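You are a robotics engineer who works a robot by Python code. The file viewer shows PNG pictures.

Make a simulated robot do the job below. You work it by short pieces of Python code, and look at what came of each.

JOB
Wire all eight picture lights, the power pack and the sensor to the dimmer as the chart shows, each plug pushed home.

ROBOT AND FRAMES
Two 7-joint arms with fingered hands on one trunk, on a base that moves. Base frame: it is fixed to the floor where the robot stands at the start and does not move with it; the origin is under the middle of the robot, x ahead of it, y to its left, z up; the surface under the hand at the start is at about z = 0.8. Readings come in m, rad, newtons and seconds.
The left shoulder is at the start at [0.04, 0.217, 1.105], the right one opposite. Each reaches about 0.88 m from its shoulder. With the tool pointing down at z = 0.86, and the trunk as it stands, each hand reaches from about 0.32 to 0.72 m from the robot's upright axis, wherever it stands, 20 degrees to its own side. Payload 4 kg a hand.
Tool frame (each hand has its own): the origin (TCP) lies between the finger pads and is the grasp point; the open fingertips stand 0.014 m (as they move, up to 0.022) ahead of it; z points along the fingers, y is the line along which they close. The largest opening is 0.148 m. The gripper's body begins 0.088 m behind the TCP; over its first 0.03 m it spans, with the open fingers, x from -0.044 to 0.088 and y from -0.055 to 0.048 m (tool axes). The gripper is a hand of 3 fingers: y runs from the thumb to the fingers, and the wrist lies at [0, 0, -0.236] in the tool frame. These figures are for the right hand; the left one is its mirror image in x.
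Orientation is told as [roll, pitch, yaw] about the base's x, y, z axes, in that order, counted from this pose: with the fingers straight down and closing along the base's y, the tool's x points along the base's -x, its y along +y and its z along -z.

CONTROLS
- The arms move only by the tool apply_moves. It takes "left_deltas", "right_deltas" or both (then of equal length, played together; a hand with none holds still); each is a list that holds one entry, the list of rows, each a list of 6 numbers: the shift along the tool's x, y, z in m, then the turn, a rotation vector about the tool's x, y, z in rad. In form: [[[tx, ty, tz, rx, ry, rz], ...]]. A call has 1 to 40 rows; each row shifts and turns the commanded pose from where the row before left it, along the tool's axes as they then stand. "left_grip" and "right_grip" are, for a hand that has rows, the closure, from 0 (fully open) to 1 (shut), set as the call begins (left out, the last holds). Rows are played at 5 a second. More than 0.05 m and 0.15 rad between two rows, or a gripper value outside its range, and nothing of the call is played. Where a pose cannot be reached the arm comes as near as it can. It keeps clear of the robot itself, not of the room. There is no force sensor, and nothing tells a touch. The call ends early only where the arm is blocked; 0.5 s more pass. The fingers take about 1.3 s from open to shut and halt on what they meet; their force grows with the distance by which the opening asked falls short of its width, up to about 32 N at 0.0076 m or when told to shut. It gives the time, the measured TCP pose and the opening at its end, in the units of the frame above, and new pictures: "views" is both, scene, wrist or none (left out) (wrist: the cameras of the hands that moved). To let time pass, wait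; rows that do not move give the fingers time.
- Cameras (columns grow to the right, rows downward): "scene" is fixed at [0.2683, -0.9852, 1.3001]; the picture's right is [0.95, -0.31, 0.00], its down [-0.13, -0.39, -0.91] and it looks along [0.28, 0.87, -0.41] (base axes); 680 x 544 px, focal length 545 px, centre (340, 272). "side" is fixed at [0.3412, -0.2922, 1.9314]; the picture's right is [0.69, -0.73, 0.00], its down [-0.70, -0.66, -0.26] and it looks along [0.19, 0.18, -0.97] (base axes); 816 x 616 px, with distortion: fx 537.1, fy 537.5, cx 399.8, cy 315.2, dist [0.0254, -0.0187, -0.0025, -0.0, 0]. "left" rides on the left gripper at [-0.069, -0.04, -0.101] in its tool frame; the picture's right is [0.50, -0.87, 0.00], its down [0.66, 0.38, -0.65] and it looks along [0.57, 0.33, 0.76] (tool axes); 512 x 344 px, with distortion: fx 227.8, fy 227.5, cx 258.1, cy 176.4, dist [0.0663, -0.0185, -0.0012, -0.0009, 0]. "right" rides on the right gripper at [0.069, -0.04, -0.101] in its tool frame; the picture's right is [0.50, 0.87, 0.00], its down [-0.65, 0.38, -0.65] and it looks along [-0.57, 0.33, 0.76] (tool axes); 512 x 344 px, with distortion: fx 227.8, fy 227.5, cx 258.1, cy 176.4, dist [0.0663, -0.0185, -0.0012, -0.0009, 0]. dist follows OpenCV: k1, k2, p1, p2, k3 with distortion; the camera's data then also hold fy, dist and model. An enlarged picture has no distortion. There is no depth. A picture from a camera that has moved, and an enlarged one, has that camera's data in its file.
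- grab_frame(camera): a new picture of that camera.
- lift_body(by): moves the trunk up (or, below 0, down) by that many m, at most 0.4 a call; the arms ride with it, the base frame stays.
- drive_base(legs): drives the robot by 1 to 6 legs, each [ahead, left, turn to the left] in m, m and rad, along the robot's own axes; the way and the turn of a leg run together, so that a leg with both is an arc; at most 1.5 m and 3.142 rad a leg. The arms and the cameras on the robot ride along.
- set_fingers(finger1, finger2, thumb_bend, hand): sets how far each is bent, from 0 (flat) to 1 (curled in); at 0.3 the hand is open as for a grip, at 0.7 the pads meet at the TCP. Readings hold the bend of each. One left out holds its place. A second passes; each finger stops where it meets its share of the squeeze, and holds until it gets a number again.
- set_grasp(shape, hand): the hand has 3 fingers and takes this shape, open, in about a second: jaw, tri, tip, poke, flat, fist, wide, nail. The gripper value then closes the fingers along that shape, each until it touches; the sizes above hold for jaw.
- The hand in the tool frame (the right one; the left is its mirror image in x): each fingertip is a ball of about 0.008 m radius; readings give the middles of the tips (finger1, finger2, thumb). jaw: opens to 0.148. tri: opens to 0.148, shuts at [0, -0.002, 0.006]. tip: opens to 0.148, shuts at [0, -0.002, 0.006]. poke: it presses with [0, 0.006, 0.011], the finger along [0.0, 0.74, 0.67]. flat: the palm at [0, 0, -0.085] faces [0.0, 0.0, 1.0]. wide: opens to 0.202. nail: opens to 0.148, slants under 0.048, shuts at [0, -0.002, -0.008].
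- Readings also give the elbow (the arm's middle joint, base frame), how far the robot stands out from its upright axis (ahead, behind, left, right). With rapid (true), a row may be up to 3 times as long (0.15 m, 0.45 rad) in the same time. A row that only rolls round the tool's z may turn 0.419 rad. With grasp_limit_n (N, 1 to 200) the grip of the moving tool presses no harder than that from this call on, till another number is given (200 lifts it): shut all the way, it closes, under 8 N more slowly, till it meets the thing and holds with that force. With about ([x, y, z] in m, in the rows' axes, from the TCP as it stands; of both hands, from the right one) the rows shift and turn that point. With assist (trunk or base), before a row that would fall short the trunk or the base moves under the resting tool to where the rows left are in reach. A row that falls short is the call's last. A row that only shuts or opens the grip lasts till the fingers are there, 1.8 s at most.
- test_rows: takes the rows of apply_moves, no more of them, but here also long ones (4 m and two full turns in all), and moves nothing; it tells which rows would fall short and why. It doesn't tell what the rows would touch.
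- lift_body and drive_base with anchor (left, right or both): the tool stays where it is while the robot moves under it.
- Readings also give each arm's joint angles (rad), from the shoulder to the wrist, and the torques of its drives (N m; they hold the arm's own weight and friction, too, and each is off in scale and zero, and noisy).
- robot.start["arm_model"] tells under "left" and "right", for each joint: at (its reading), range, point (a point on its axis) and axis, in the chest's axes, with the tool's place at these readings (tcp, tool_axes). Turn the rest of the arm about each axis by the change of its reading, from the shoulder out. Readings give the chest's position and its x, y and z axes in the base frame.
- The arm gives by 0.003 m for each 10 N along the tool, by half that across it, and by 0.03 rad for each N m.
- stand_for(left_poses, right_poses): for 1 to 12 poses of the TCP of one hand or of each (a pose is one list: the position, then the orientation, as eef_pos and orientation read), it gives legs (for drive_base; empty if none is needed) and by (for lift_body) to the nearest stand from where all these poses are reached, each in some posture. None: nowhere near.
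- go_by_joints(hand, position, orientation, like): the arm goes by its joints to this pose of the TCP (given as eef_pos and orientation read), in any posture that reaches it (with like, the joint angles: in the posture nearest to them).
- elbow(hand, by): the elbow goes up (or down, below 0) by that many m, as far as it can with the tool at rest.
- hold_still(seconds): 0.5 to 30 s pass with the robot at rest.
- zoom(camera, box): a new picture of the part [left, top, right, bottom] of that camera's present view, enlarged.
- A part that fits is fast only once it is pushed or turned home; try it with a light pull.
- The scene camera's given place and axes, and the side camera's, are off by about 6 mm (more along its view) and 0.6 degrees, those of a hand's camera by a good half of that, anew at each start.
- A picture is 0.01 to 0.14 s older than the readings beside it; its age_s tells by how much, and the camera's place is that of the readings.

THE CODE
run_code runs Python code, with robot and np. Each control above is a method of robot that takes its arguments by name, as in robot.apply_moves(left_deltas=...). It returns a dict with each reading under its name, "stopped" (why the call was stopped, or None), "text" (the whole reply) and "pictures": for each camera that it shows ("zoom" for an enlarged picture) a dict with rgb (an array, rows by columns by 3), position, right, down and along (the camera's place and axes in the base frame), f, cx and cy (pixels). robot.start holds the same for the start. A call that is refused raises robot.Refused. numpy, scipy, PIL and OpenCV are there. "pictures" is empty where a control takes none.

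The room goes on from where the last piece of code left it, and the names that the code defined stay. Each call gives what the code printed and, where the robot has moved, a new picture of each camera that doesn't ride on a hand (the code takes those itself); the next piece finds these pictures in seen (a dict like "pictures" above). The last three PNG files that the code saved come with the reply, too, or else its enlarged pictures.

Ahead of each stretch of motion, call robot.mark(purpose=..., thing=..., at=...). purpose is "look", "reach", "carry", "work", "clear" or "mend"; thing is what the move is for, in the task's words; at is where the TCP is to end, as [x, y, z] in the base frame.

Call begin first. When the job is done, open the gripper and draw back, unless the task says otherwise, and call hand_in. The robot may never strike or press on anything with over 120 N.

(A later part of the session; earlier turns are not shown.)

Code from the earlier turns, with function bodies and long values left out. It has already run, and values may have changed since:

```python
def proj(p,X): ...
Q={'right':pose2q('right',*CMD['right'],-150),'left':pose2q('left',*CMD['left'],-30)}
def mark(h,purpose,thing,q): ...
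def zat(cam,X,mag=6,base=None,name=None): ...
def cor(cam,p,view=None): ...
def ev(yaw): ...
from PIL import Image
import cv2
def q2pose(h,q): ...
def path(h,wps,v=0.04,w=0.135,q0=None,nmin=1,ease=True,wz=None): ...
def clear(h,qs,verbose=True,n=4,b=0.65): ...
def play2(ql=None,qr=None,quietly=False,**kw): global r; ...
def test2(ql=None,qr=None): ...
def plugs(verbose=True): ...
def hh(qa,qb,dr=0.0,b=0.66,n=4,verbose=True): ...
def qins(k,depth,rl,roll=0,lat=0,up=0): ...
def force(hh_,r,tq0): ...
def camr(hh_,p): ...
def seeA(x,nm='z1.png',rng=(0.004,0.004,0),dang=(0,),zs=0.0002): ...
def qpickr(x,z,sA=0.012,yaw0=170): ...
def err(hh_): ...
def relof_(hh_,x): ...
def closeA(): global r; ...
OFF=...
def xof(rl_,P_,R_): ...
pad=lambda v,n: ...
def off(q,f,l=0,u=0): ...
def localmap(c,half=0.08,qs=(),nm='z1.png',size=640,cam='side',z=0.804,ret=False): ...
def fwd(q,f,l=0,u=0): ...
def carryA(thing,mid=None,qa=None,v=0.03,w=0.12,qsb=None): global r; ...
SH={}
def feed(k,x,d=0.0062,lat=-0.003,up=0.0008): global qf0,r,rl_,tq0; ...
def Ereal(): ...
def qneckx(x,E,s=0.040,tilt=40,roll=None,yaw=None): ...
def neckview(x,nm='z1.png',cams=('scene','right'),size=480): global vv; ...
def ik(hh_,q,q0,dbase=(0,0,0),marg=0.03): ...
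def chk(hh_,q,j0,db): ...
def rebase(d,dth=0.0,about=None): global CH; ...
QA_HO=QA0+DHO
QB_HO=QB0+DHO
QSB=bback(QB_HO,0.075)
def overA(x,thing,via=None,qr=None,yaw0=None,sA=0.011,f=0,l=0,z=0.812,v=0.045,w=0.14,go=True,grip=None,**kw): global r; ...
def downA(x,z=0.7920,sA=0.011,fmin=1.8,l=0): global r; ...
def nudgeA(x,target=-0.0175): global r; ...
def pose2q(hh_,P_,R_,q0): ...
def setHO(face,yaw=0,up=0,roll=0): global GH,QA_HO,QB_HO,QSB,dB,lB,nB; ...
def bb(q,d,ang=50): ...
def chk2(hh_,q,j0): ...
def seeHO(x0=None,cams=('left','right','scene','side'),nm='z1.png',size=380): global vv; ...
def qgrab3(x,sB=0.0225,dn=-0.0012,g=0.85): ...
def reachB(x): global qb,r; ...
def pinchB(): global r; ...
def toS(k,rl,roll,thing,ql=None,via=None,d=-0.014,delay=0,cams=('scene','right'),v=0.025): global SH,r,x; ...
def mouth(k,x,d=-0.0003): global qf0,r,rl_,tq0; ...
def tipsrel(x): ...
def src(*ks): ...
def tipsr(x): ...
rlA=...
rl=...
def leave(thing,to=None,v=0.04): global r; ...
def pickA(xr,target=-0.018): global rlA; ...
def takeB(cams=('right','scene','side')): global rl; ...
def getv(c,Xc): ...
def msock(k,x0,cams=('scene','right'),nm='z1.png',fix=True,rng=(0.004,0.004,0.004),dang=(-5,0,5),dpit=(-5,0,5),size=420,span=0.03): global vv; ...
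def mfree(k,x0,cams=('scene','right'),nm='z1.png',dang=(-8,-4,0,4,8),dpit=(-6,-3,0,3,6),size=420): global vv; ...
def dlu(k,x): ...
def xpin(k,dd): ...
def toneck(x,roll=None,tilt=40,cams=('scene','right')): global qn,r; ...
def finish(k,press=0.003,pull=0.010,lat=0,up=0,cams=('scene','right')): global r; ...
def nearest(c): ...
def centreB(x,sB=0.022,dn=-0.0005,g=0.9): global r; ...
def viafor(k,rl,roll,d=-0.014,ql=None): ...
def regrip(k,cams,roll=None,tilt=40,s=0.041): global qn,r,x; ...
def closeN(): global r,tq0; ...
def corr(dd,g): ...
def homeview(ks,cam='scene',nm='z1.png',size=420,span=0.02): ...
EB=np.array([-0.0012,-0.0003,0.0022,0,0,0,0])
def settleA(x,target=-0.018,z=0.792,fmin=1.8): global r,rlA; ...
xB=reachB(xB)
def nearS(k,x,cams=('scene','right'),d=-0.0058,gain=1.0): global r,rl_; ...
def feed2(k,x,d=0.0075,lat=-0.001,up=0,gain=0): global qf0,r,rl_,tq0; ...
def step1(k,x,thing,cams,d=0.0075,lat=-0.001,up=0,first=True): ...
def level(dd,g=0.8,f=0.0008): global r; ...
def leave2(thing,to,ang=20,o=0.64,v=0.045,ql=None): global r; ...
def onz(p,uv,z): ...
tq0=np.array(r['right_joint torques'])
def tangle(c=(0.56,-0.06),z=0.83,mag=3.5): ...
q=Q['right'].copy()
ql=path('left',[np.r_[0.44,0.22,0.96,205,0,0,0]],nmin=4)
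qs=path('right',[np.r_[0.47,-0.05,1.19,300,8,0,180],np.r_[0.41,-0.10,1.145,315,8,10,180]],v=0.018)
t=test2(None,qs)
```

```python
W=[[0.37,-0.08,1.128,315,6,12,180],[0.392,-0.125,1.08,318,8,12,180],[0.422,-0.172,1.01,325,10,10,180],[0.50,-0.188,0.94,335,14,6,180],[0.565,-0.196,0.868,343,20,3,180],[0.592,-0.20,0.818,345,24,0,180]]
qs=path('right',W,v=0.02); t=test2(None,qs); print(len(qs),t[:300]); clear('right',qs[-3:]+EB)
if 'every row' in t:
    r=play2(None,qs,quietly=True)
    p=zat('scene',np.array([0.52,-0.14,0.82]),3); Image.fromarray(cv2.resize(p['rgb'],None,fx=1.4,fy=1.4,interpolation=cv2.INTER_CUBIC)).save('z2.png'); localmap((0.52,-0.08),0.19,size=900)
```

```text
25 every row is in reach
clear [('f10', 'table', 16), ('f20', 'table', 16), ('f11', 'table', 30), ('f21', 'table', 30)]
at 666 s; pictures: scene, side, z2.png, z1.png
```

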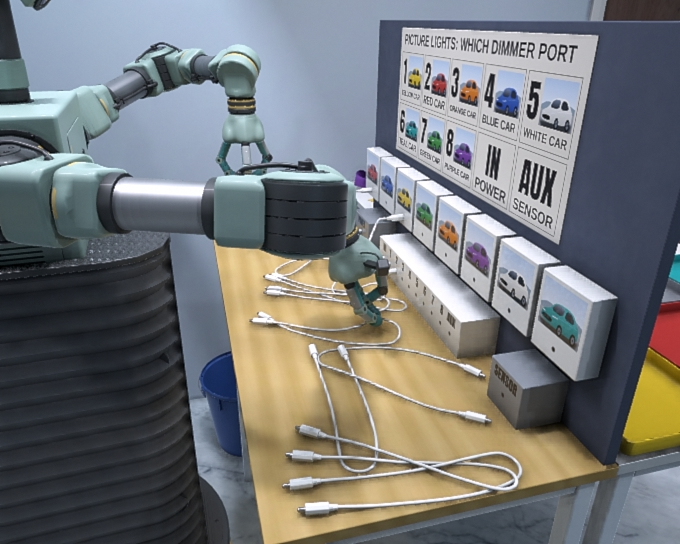

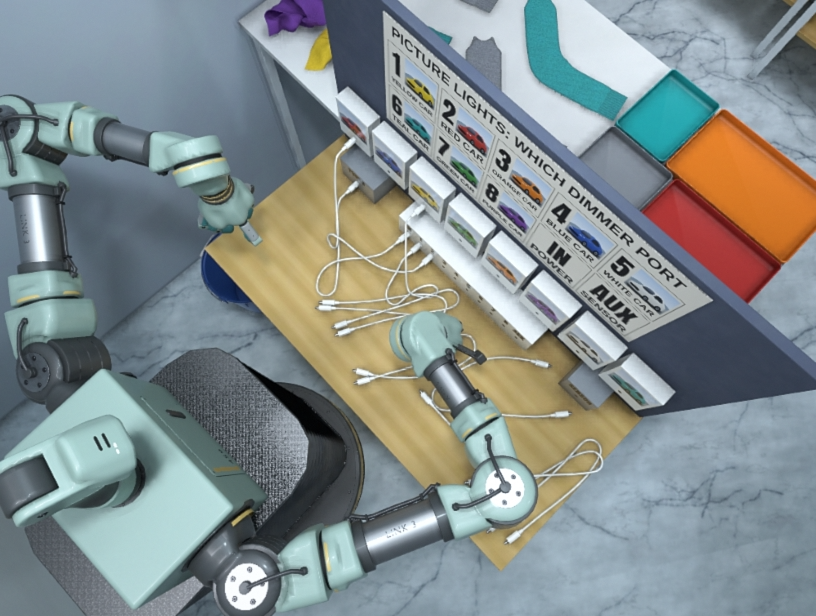

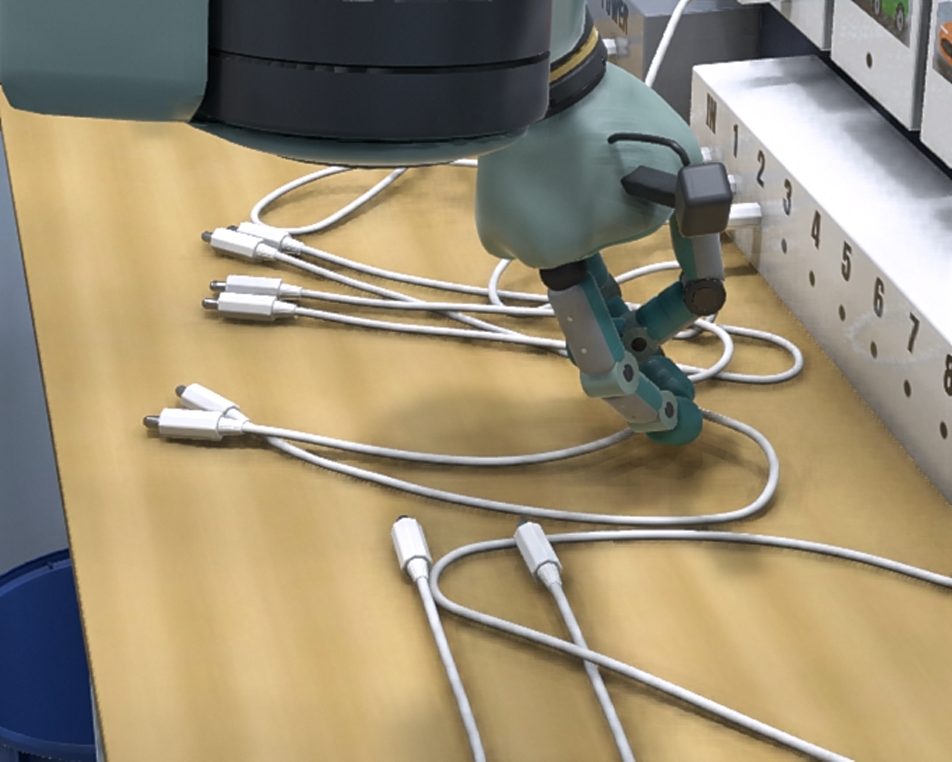

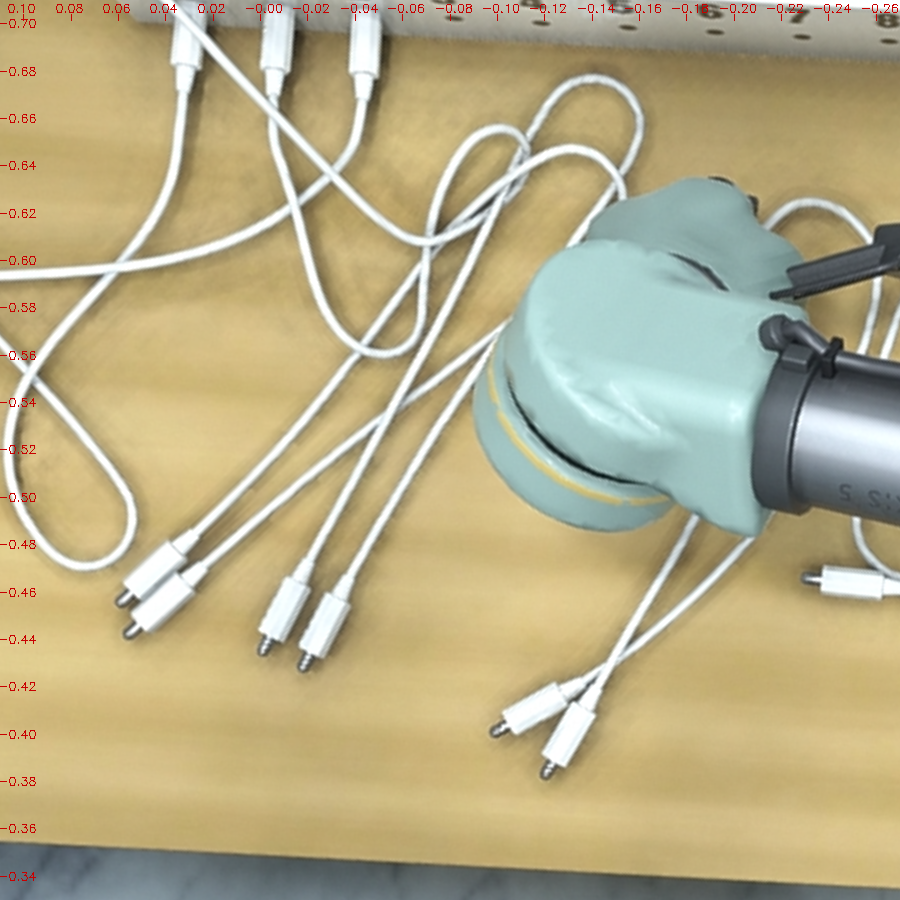

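```python
q=Q['right'].copy(); QW=np.array([0.54,-0.19,1.04,368,38,45,180.]); mark('right','clear','cable D laid on the table',QW)
r=robot.set_fingers(finger1=0.63,finger2=0.63,hand='right')
qs=path('right',[q+[-0.004,0,0.04,2,2,2,0],QW],v=0.045); t=test2(None,qs); print(t[:200])
if 'every row' in t:
    r=play2(None,qs,quietly=True); PL=plugs(); localmap((0.53,-0.06),0.19,size=1000)
```

```text
every row is in reach
0 [0.7138 0.0276] -4.4
1 [ 0.4351 -0.0024] 152.4
2 [ 0.7121 -0.0101] -4.6
3 [ 0.4282 -0.0194] 152.7
4 [ 0.7101 -0.0463] -2.3
5 [ 0.4008 -0.0999] 122.5
6 [ 0.3834 -0.1221] 152.3
7 [ 0.4656 -0.2315] 83.9
8 [ 0.6938 -0.3976] -61.7
9 [ 0.6459 -0.4893] -40.3
at 671 s; pictures: scene, side, z1.png
```

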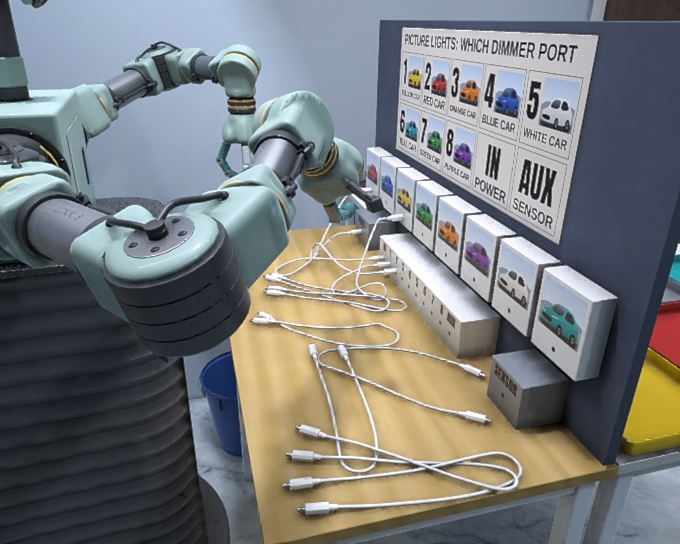

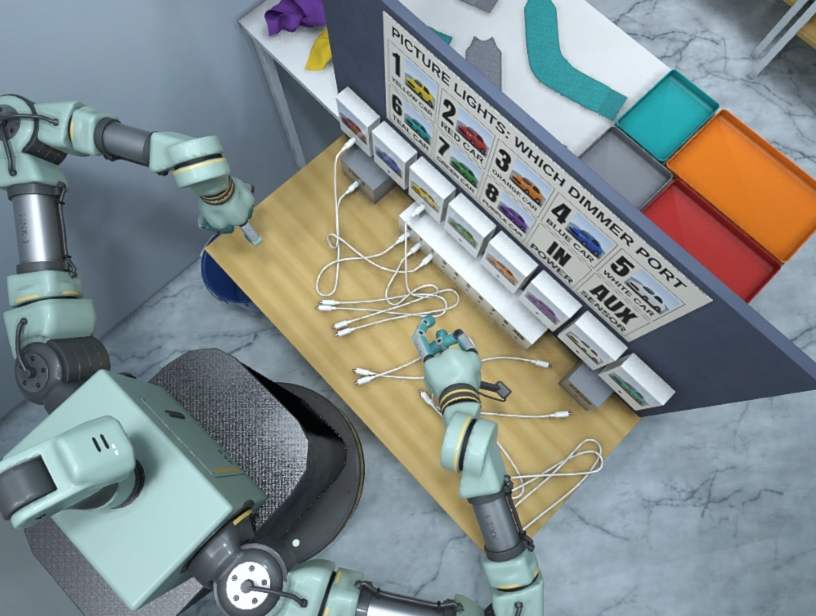

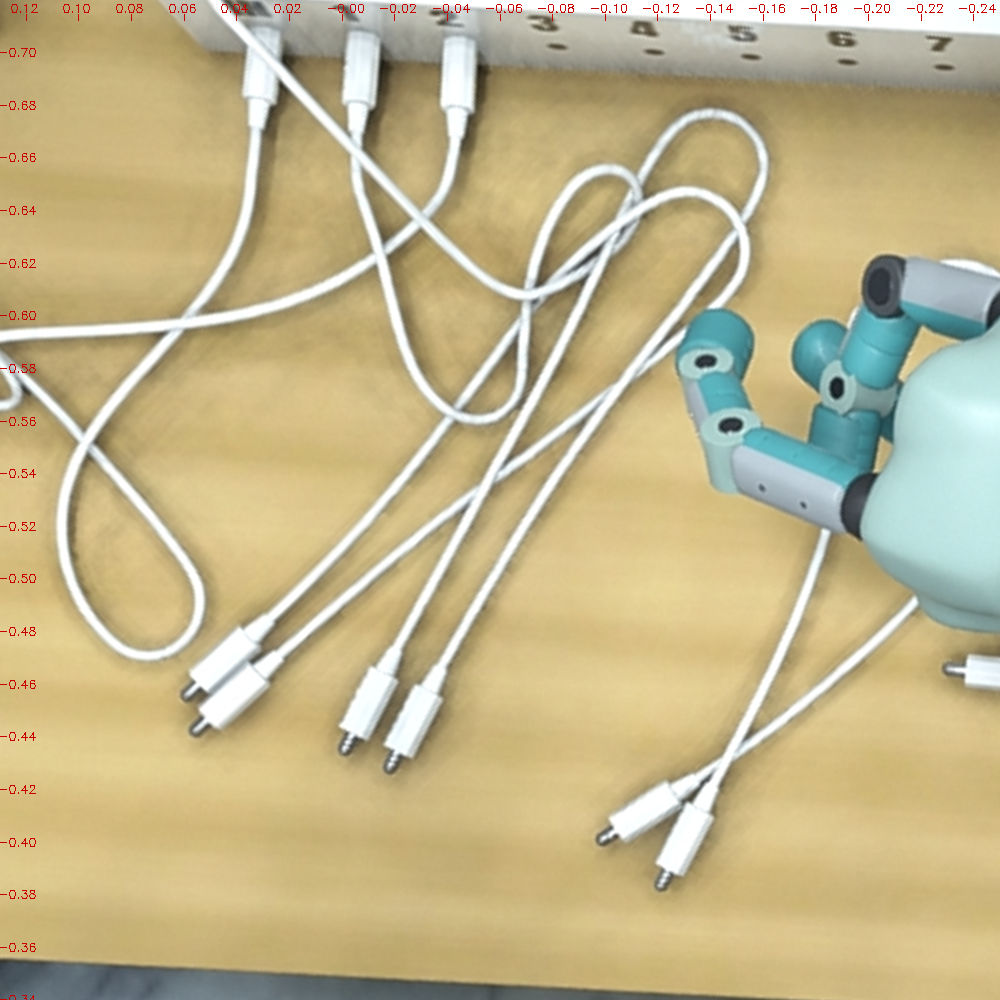

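```python
x=nearest([0.435,-0.002])
def slideA(x,wps,z=0.7945):
    global r
    e=err('left'); e[2]=0; q0=qpickr(x,z,0.011,Q['left'][3])-e; tq=np.array(r['left_joint torques'])
    qs=[fwd(q0,wps[0][0]+0.002,wps[0][1],0.004),fwd(q0,*wps[0],0.0005)]+[fwd(q0,*w) for w in wps[1:]]+[fwd(q0,*wps[-1])]
    r=play2(qs,None,quietly=True); print(force('left',r,tq),r['left_eef_pos'])
    y=x.copy(); y[:3]+=(wps[-1][1])*ev(Q['left'][3])
    y=seeA(y,rng=(0.008,0.008,0),dang=(-12,-8,-4,0,4,8,12)); print(y,relof_('left',y))
    p=zat('left',y[:3]-0.02*ev(y[3]),1.8); Image.fromarray(p['rgb']).save('z2.png'); return y
xr=overA(x,'plug F1 on the table',yaw0=250,f=0.069,l=-0.017,z=0.806,via=[np.r_[0.40,0.12,0.90,228,0,0,0]])
if xr is not None:
    print(relof_('left',xr)); p=zat('left',xr[:3]+0.01*ev(xr[3]),1.6); Image.fromarray(p['rgb']).save('z2.png')
```

```text
7 clear 0.03 every row is in reach
seen [  0.4386  -0.0021   0.8067 151.9645  -0.001 ] shift [ 0.0035  0.0003 -0.     -0.4647 -0.0045]
(array([0.0518, 0.0118, 0.0061]), array([-1.    , -0.0077, -0.    ]))
at 673 s; pictures: scene, side, z1.png, z2.png
```

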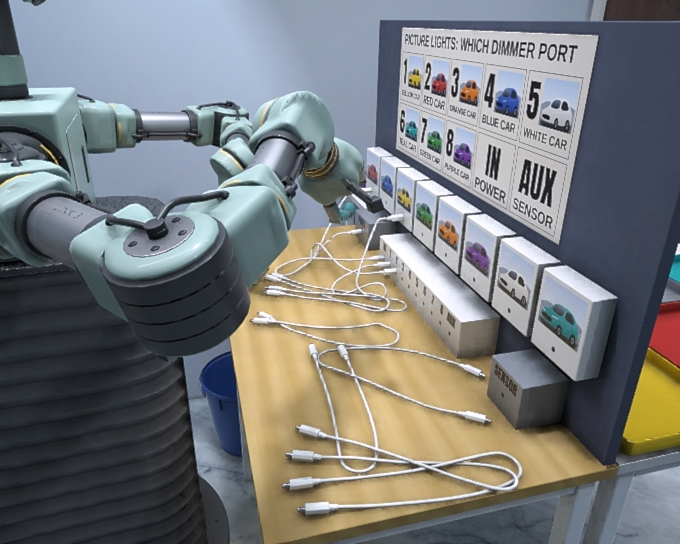

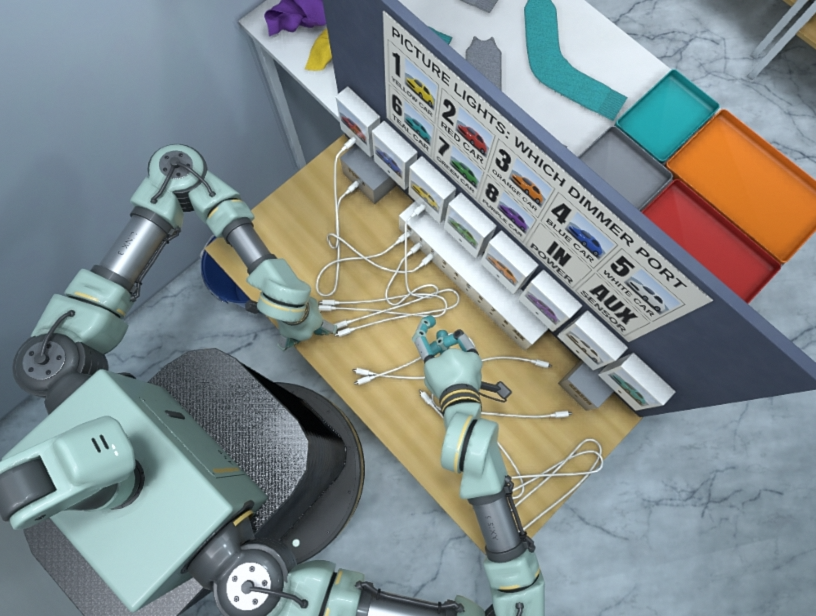

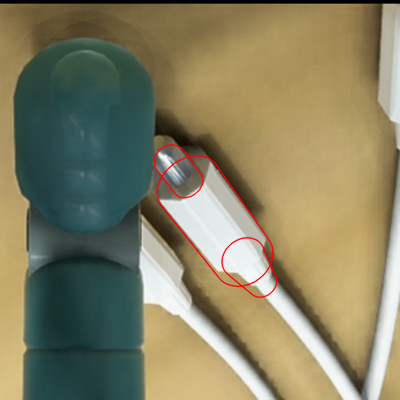

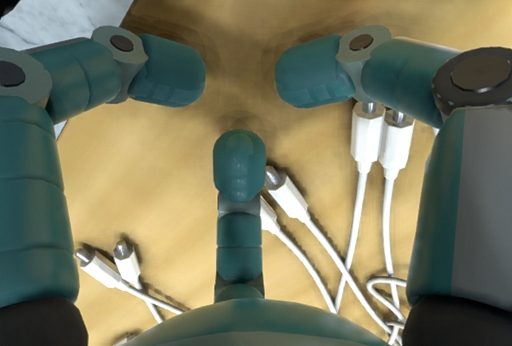

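```python
xr=slideA(xr,[(0.067,-0.017),(0.056,-0.017),(0.046,-0.016),(0.036,-0.010),(0.025,-0.004),(0.013,0.0),(0.002,0.001),(-0.005,0.002),(0,-0.001)])
```

```text
[-0.1  0.2  4.5] [0.4532, -0.0111, 0.8033]
[  0.4437   0.0029   0.8067 144.3371   0.0029] (array([-0.015 , -0.0078, -0.0034]), array([-0.9916, -0.1295, -0.0018]))
at 676 s; pictures: scene, side, z1.png, z2.png
```

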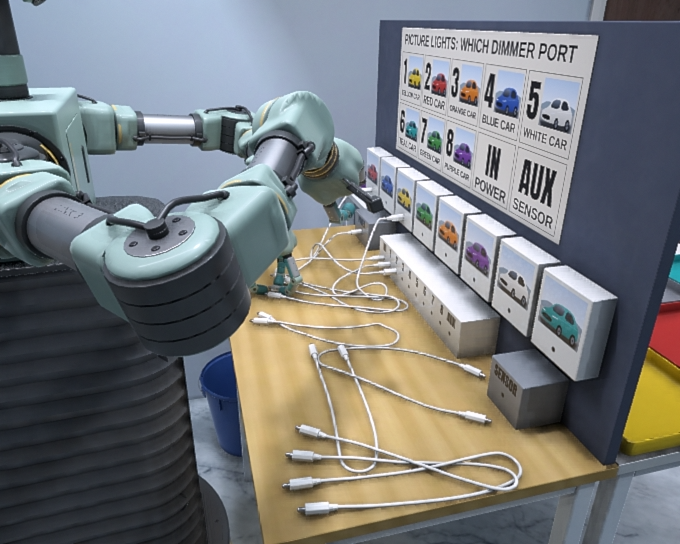

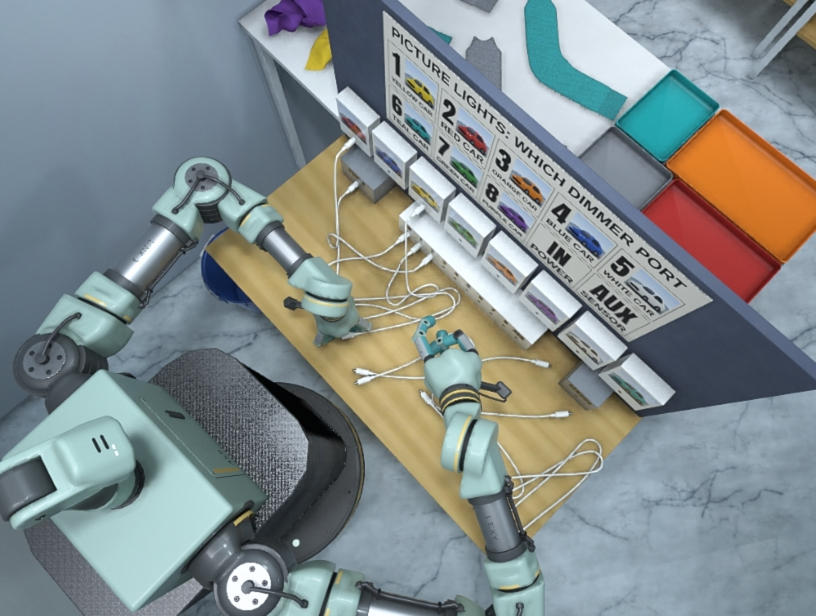

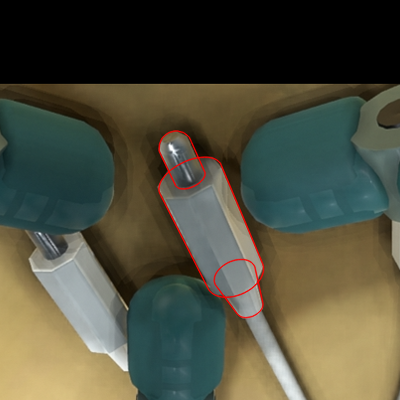

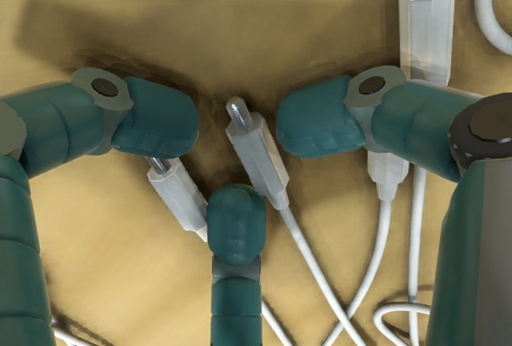

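```python
def settleA(x,target=-0.018,z=0.792,fmin=1.8,g=0.6):
    global r,rlA
    tq=np.array(r['left_joint torques']); a=relof_('left',x); yc=a[0][1]-0.017*a[1][1]; q=fwd(Q['left'],target-a[0][0],yc+0.004); z0=q[2]; q[2]=z
    P0=q2pose('left',q)[0]; q[3]+=g*np.degrees(np.arcsin(a[1][1])); q[:2]+=(P0-q2pose('left',q)[0])[:2]
    r=play2([fwd(q,0,0,0.6*(z0-z)),q],None,quietly=True)
    for i in range(5):
        F=force('left',r,tq); print('z',round(Q['left'][2],4),'F',F,'tcp z',r['left_eef_pos'][2])
        if F[2]<-fmin or i==4: break
        r=play2([fwd(Q['left'],0,0,-0.001)],None,quietly=True)
    x=seeA(x,nm='z2.png'); a=relof_('left',x); print('ball in tool',(a[0]*1000).round(1),a[1].round(2))
    if -0.0197<a[0][0]<-0.0155 and r['left_eef_pos'][2]<0.8018: rlA=closeA(); return True
    return False
settleA(xr)
```

```text
z 0.792 F [ 0.8 -0.9 -1.6] tcp z 0.8005
z 0.791 F [ 1.3 -0.6 -2.8] tcp z 0.8003
ball in tool [-17.6  -4.9  -6.3] [-1.   -0.05  0.  ]
678.5 [[-0.0118, 0.0078, -0.0087], [0.0133, 0.0071, -0.0102], [-0.0004, -0.017, -0.0093]]
held: score 40 ball [-16.3  -3.3  -5.6] yaw 3.9 pitch 0.2 [[-0.013, 0.0068, -0.0093], [0.0115, 0.0071, -0.0088], [-0.0004, -0.017, -0.0093]]
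at 680 s; pictures: scene, side, z2.png, z1.png
```

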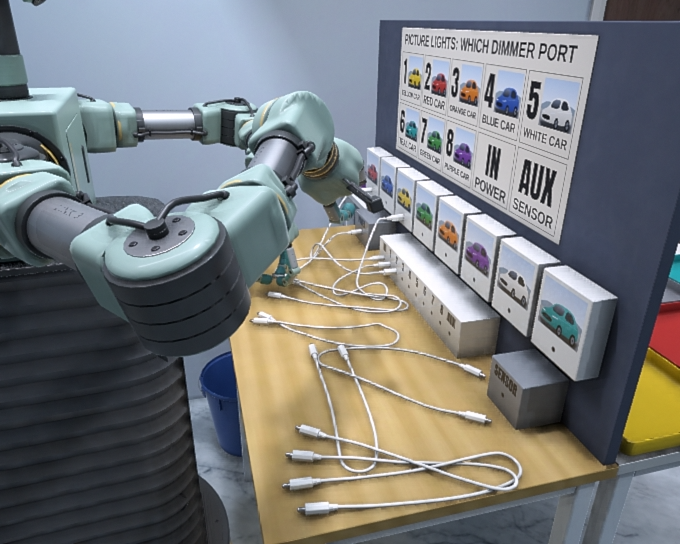

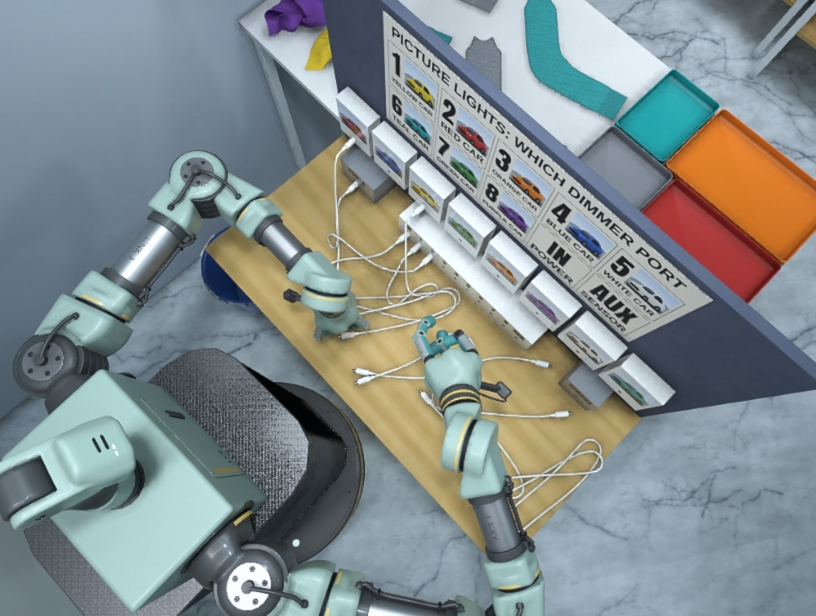

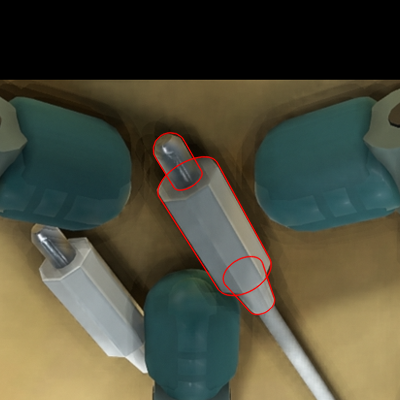

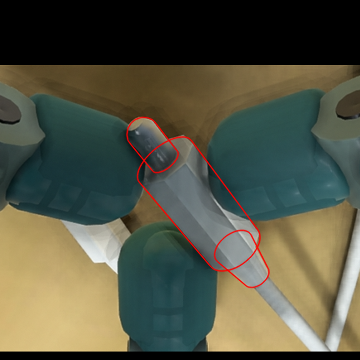

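```python
setHO((0.595,-0.01,0.98),18); jl=r['left_joint angles']; jr=r['right_joint angles']; print(chk2('left',QA_HO,jl),chk2('right',QB_HO,jr),chk2('right',QSB,jr))
def handover(thing,mid,w=0.125):
    global xB
    if not carryA(thing,mid=mid,w=w): return False
    xB=seeHO(cams=('left','right','side'),nm='z2.png'); y=xB.copy(); y[:3]-=OFF['left']; a=relof_('left',y)
    if abs(a[1][2])>0.4 or abs(a[1][1])>0.25 or np.linalg.norm(a[0]-[-0.015,-0.003,-0.006])>0.006: print('odd hold'); return False
    y=reachB(xB)
    if y is None: return False
    xB=y; return True
handover('plug F1 to the handover',np.r_[0.52,0.0,0.935,172,-15,0,0])
```

```text
ok(j4 0.74) ok(j4 0.52) ok(j4 0.34)
22 clear 0.03 every row is in reach
685.5 [[-0.0113, 0.0073, -0.0092], [0.013, 0.0063, -0.0087], [-0.0004, -0.0165, -0.0083]]
plug [ 0.6003 -0.0056  0.981  26.7843 -1.2071] score 63 in left [-16.2  -3.2  -7.6] [-0.99  0.1  -0.12]
[(('frT', 'fT-1'), np.float64(1.2)), (('fr0', 'fT-1'), np.float64(3.1)), (('thT', 'fT-1'), np.float64(3.5)), (('frT', 'fT1'), np.float64(3.7))]
[  0.574  -0.018   0.98  386.819  47.125  53.675 180.   ] every row is in reach
plug [ 0.6003 -0.0053  0.9802 28.6972 -2.1632] score 86 in left [-16.2  -2.7  -7.5] [-0.98  0.11 -0.15]
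pinch point: sB, n, lateral mm [21.2 -1.5  2.3]
at 688 s; pictures: scene, side, z2.png, z1.png
```

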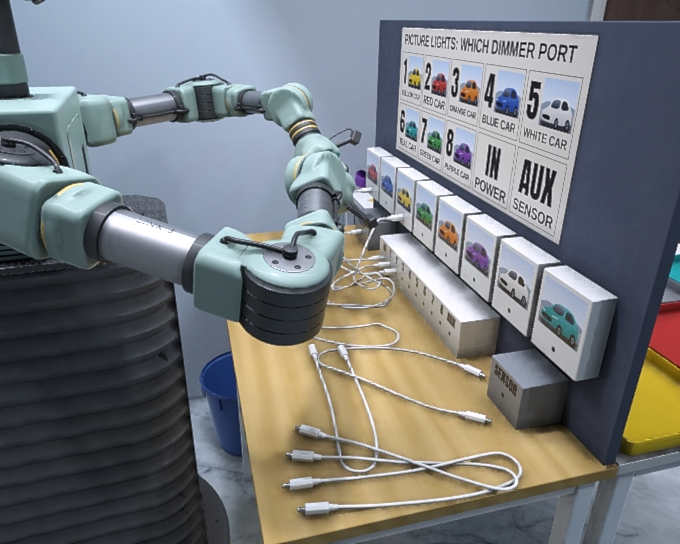

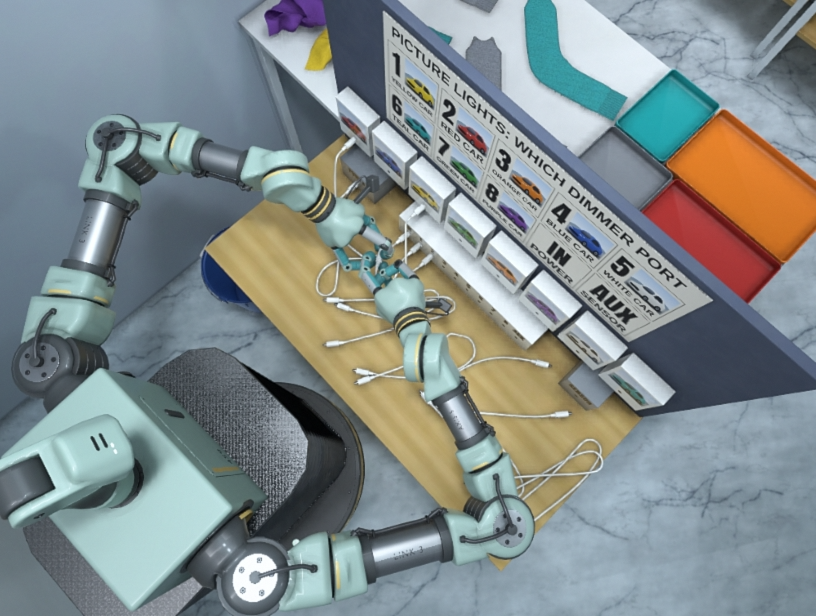

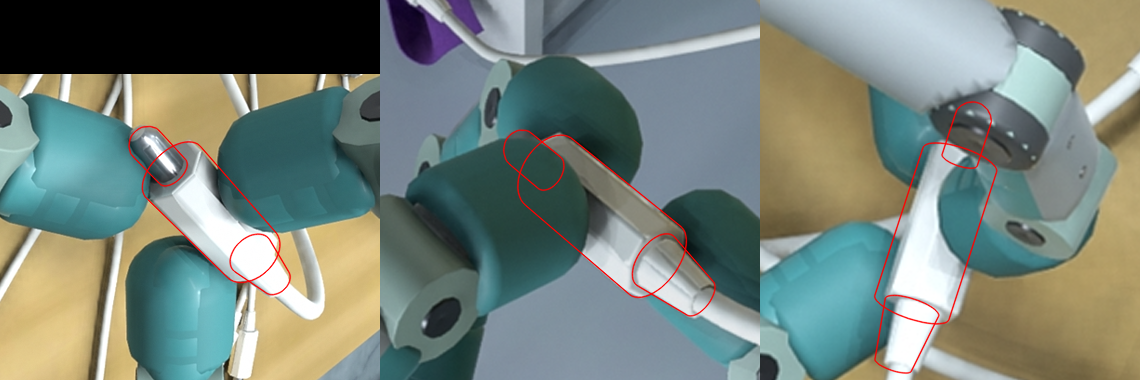

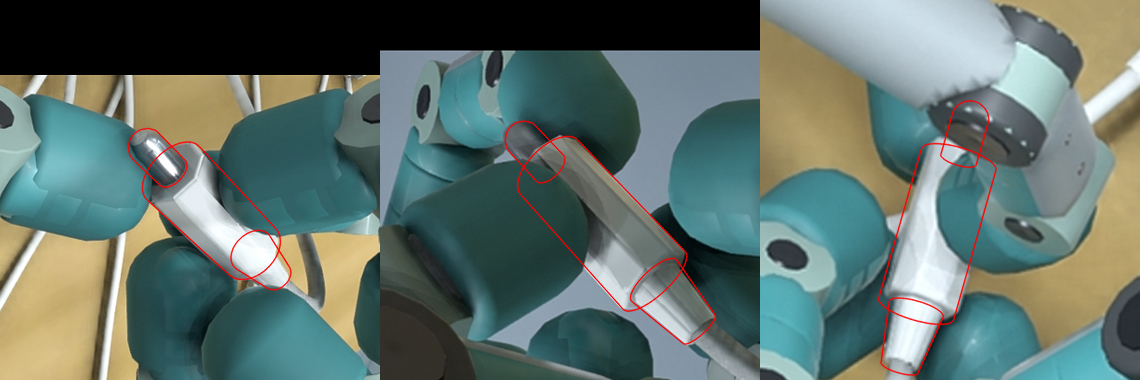

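```python
takeB(cams=('right','left','side')); print([ (k_,r[k_]) for k_ in r if 'elbow' in k_], r['right_joint angles'])
```

```text
[0.65, 0.67, 1.0] [[0.013, 0.0059, 0.0093], [-0.0111, 0.0065, 0.0071]] sep 0.0241
692.3 [[0.015, 0.0057, 0.0102], [-0.0095, 0.0034, 0.0073]]
score 68 49 in pinch [  1.5 -16.3  28.6] [-0.068 -0.698  0.713] tilt 45.6
s 21.9 n -1.0
[('left_elbow', [0.3728, 0.3985, 1.1429]), ('right_elbow', [0.3695, -0.47, 1.0362])] [1.286, 0.7, -1.281, 2.019, -2.169, 0.719, 1.169]
at 692 s; pictures: scene, side, z1.png
```

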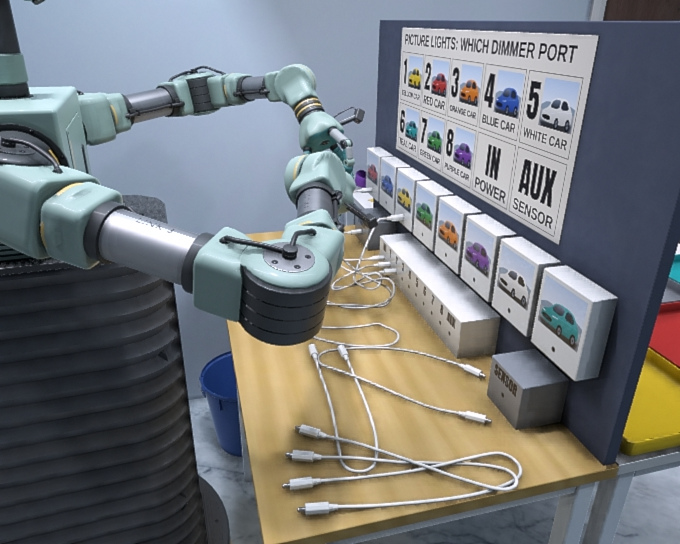

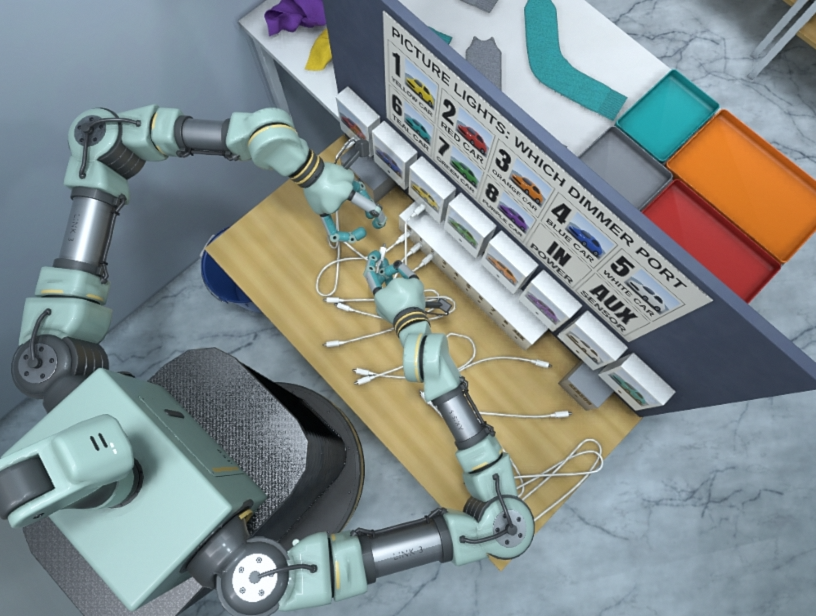

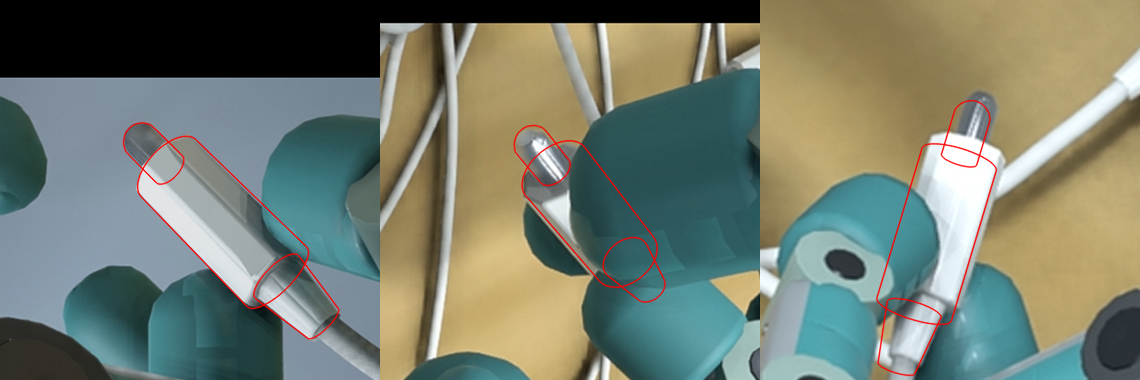

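```python
p=zat('scene',np.array([0.63,-0.08,0.86]),4); Image.fromarray(cv2.resize(p['rgb'],None,fx=1.3,fy=1.3,interpolation=cv2.INTER_CUBIC)).save('z2.png')
p=zat('left',np.array([0.62,-0.08,0.82]),1.6); Image.fromarray(cv2.resize(p['rgb'],None,fx=1.6,fy=1.6)).save('z1.png')
p=robot.grab_frame(camera='right')['pictures']['right']; Image.fromarray(cv2.resize(p['rgb'],None,fx=1.6,fy=1.6)).save('z3.png')
```

```text
at 692 s; pictures: z2.png, z1.png, z3.png
```

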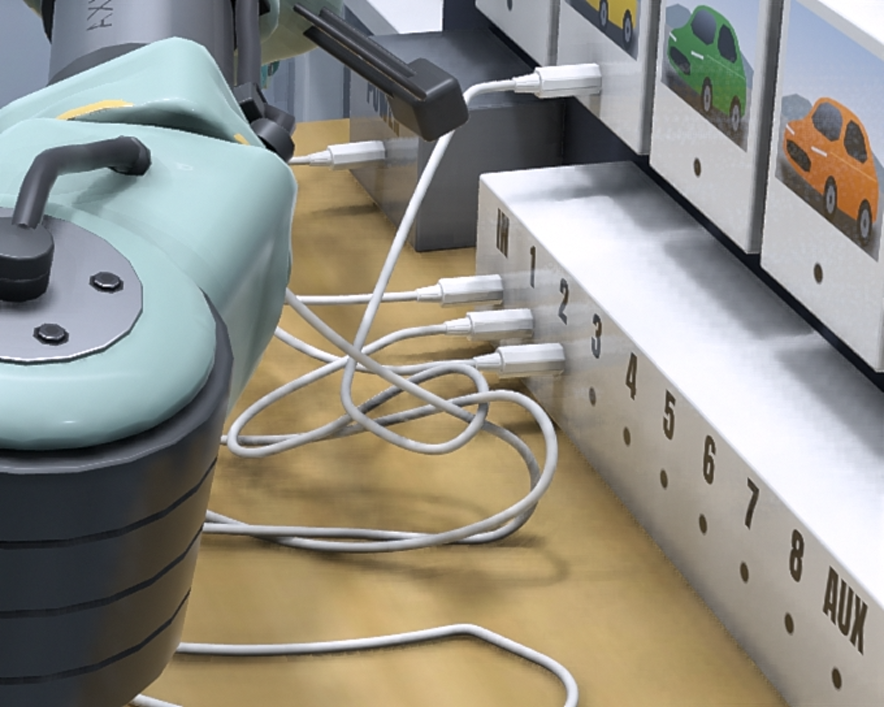

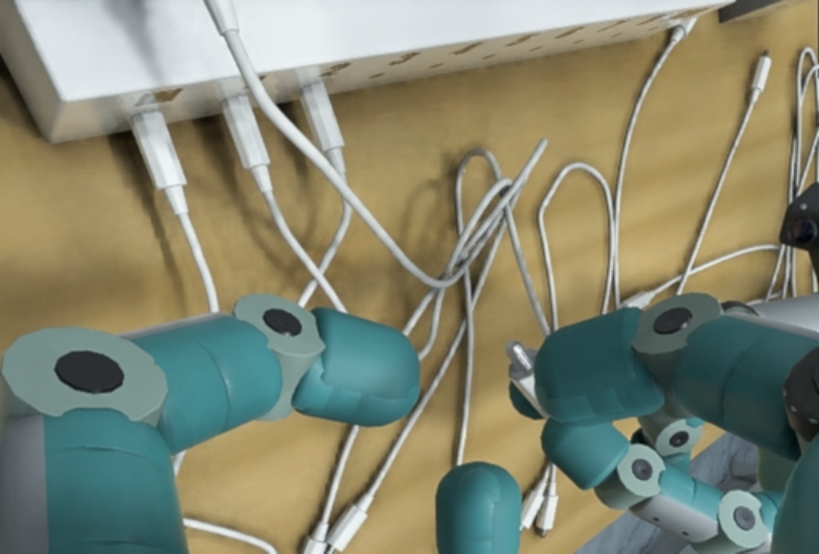

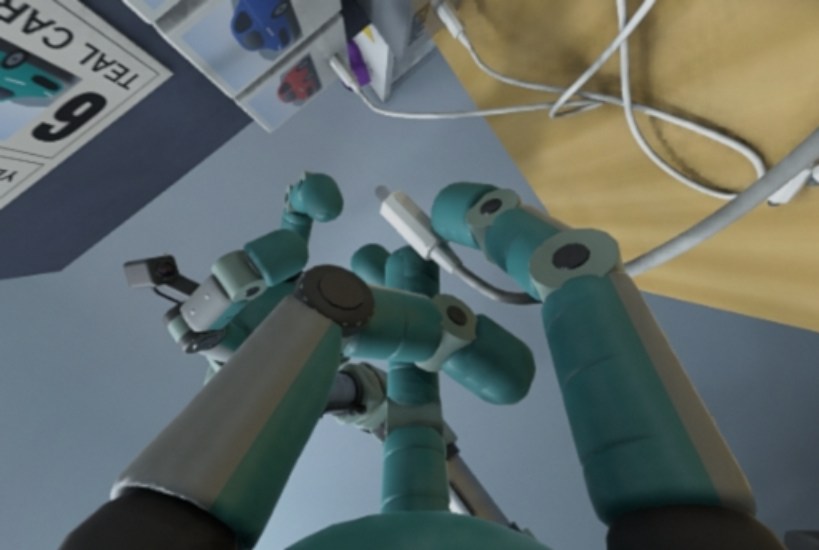

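```python
k='3'; roll=16; CAMS=('scene','right')
ql=path('left',[np.r_[0.47,0.16,0.98,190,0,0,0]],v=0.035,w=0.13)
q=Q['right']; hi=qins(k,-0.022,rl,roll,up=0.04,lat=-0.01)-EB
v=np.r_[0.5*(q[:2]+hi[:2])-[0.012,0.012],0.5*(q[2]+hi[2])+0.012,0.5*(q[3:]+hi[3:])]; v[4]-=5
qs=path('right',[v,hi],v=0.025,w=0.1); t=test2(ql,np.vstack([qs,[qins(k,0.008,rl,roll)]])); print(t[:200]); clear('right',np.vstack([qs,[qins(k,0.004,rl,roll)]]))
if 'every row' in t:
    mark('right','carry','plug F1 to dimmer port 3',qins(k,-0.014,rl,roll)); r=play2(ql,qs,quietly=True); print(r['right_fingertips'][:2],r['right_elbow'])
    p=zat('scene',np.array([0.63,-0.08,0.85]),5); Image.fromarray(cv2.resize(p['rgb'],None,fx=1.3,fy=1.3,interpolation=cv2.INTER_CUBIC)).save('z2.png')
    p=robot.grab_frame(camera='right')['pictures']['right']; Image.fromarray(cv2.resize(p['rgb'],None,fx=1.6,fy=1.6)).save('z3.png')
```

```text
every row is in reach
clear [('f10', 'table', 17), ('f11', 'table', 19), ('f20', 'dimmer', 27), ('thumbk', 'dimmer', 29)]
[[0.015, 0.0057, 0.0102], [-0.0095, 0.0034, 0.0073]] [0.4227, -0.3825, 1.1368]
at 696 s; pictures: scene, side, z2.png, z3.png
```

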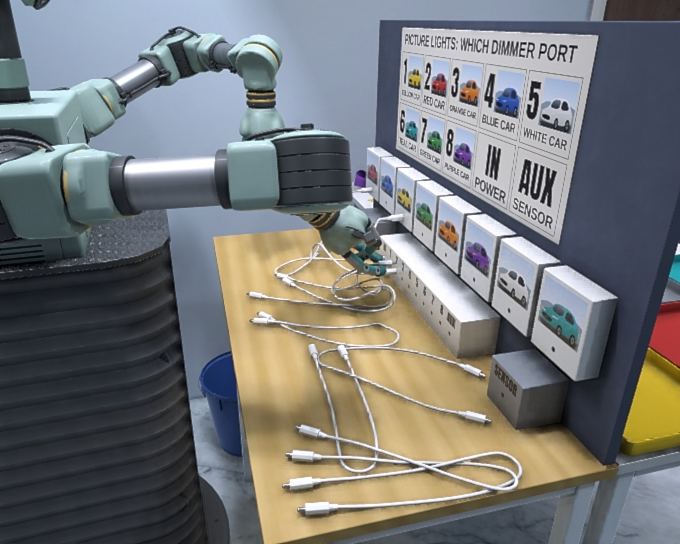

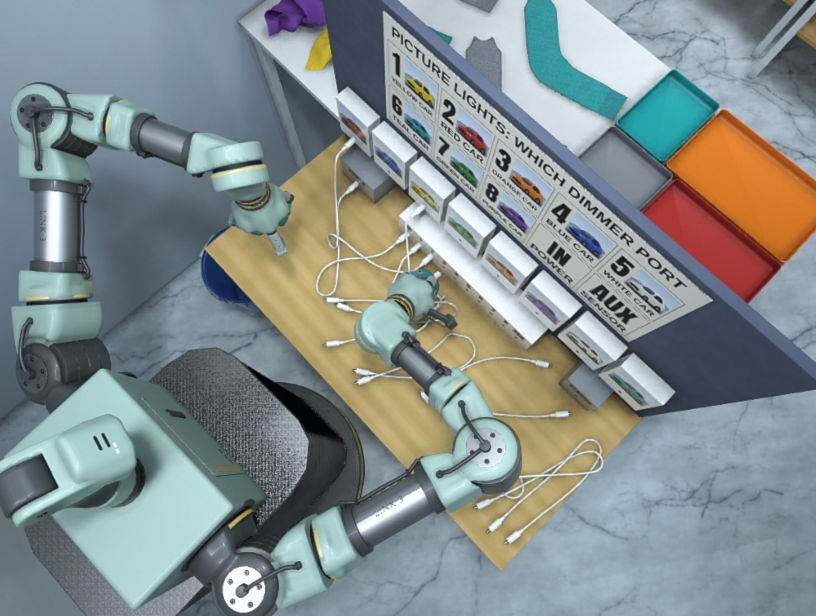

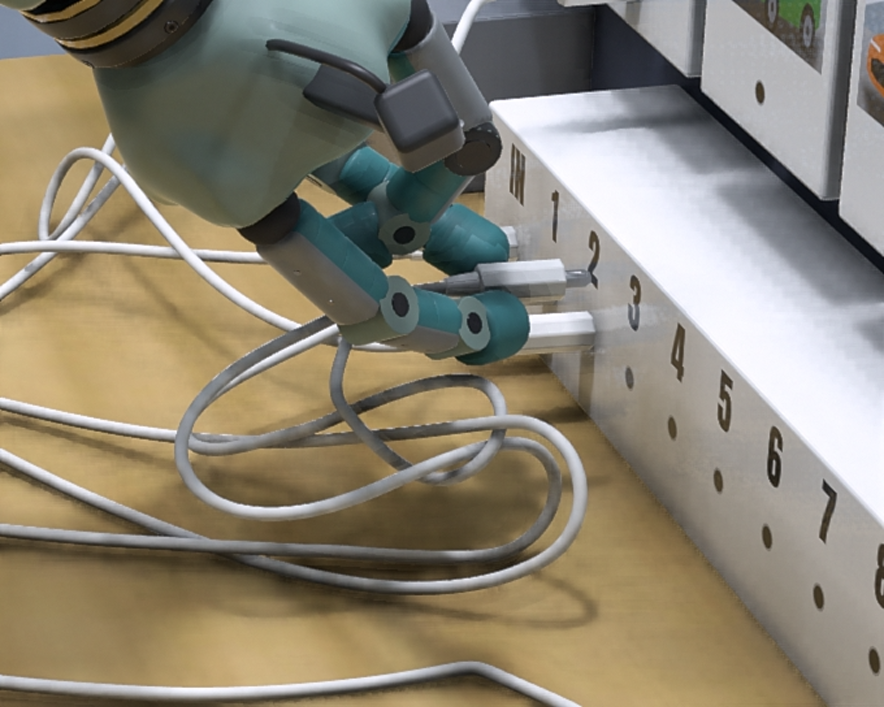

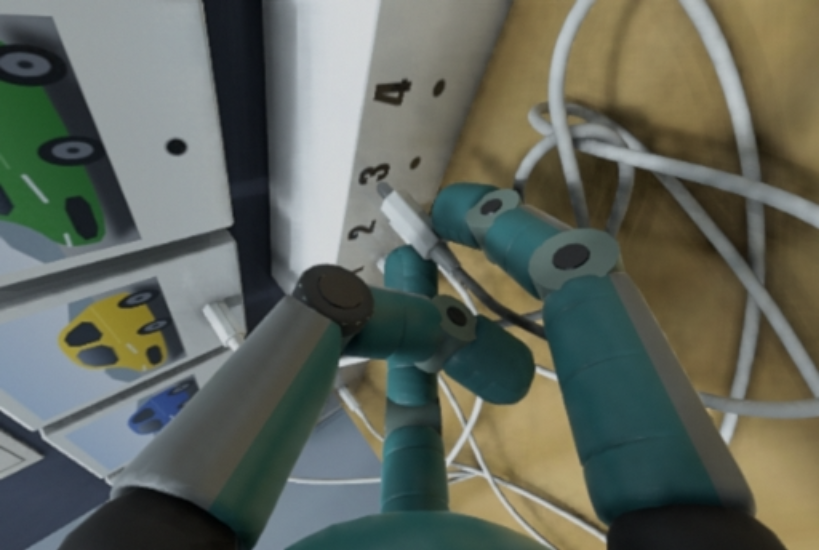

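```python
def down2(k,rl,roll,cams=('scene','right'),d=-0.013):
    global r,SH,x
    pre=qins(k,d,rl,roll)-EB; qs=path('right',[off(pre,-0.003,-0.003,0.015),pre],v=0.012,w=0.08); r=play2(None,np.vstack([qs,qs[-1:]]),quietly=True); print(r['right_fingertips'][:2])
    SH={}; x=msock(k,xof(rl,*q2pose('right',Q['right']+EB)),cams=cams,dang=(-8,-4,0,4,8),dpit=(-8,-4,0,4,8),rng=(0.005,0.005,0.005),span=0.034); return x
x=down2(k,rl,roll)
```

```text
[[0.015, 0.0057, 0.0102], [-0.0095, 0.0034, 0.0073]]
scene shift [ 0.1 -0.1 -0.1] ; right shift [-0.1  0.9  1. ] ; ball (depth,left,up) [-14.   -0.4   0.9] yaw err 2.6 pitch 6.0
at 698 s; pictures: scene, side, z1.png
```

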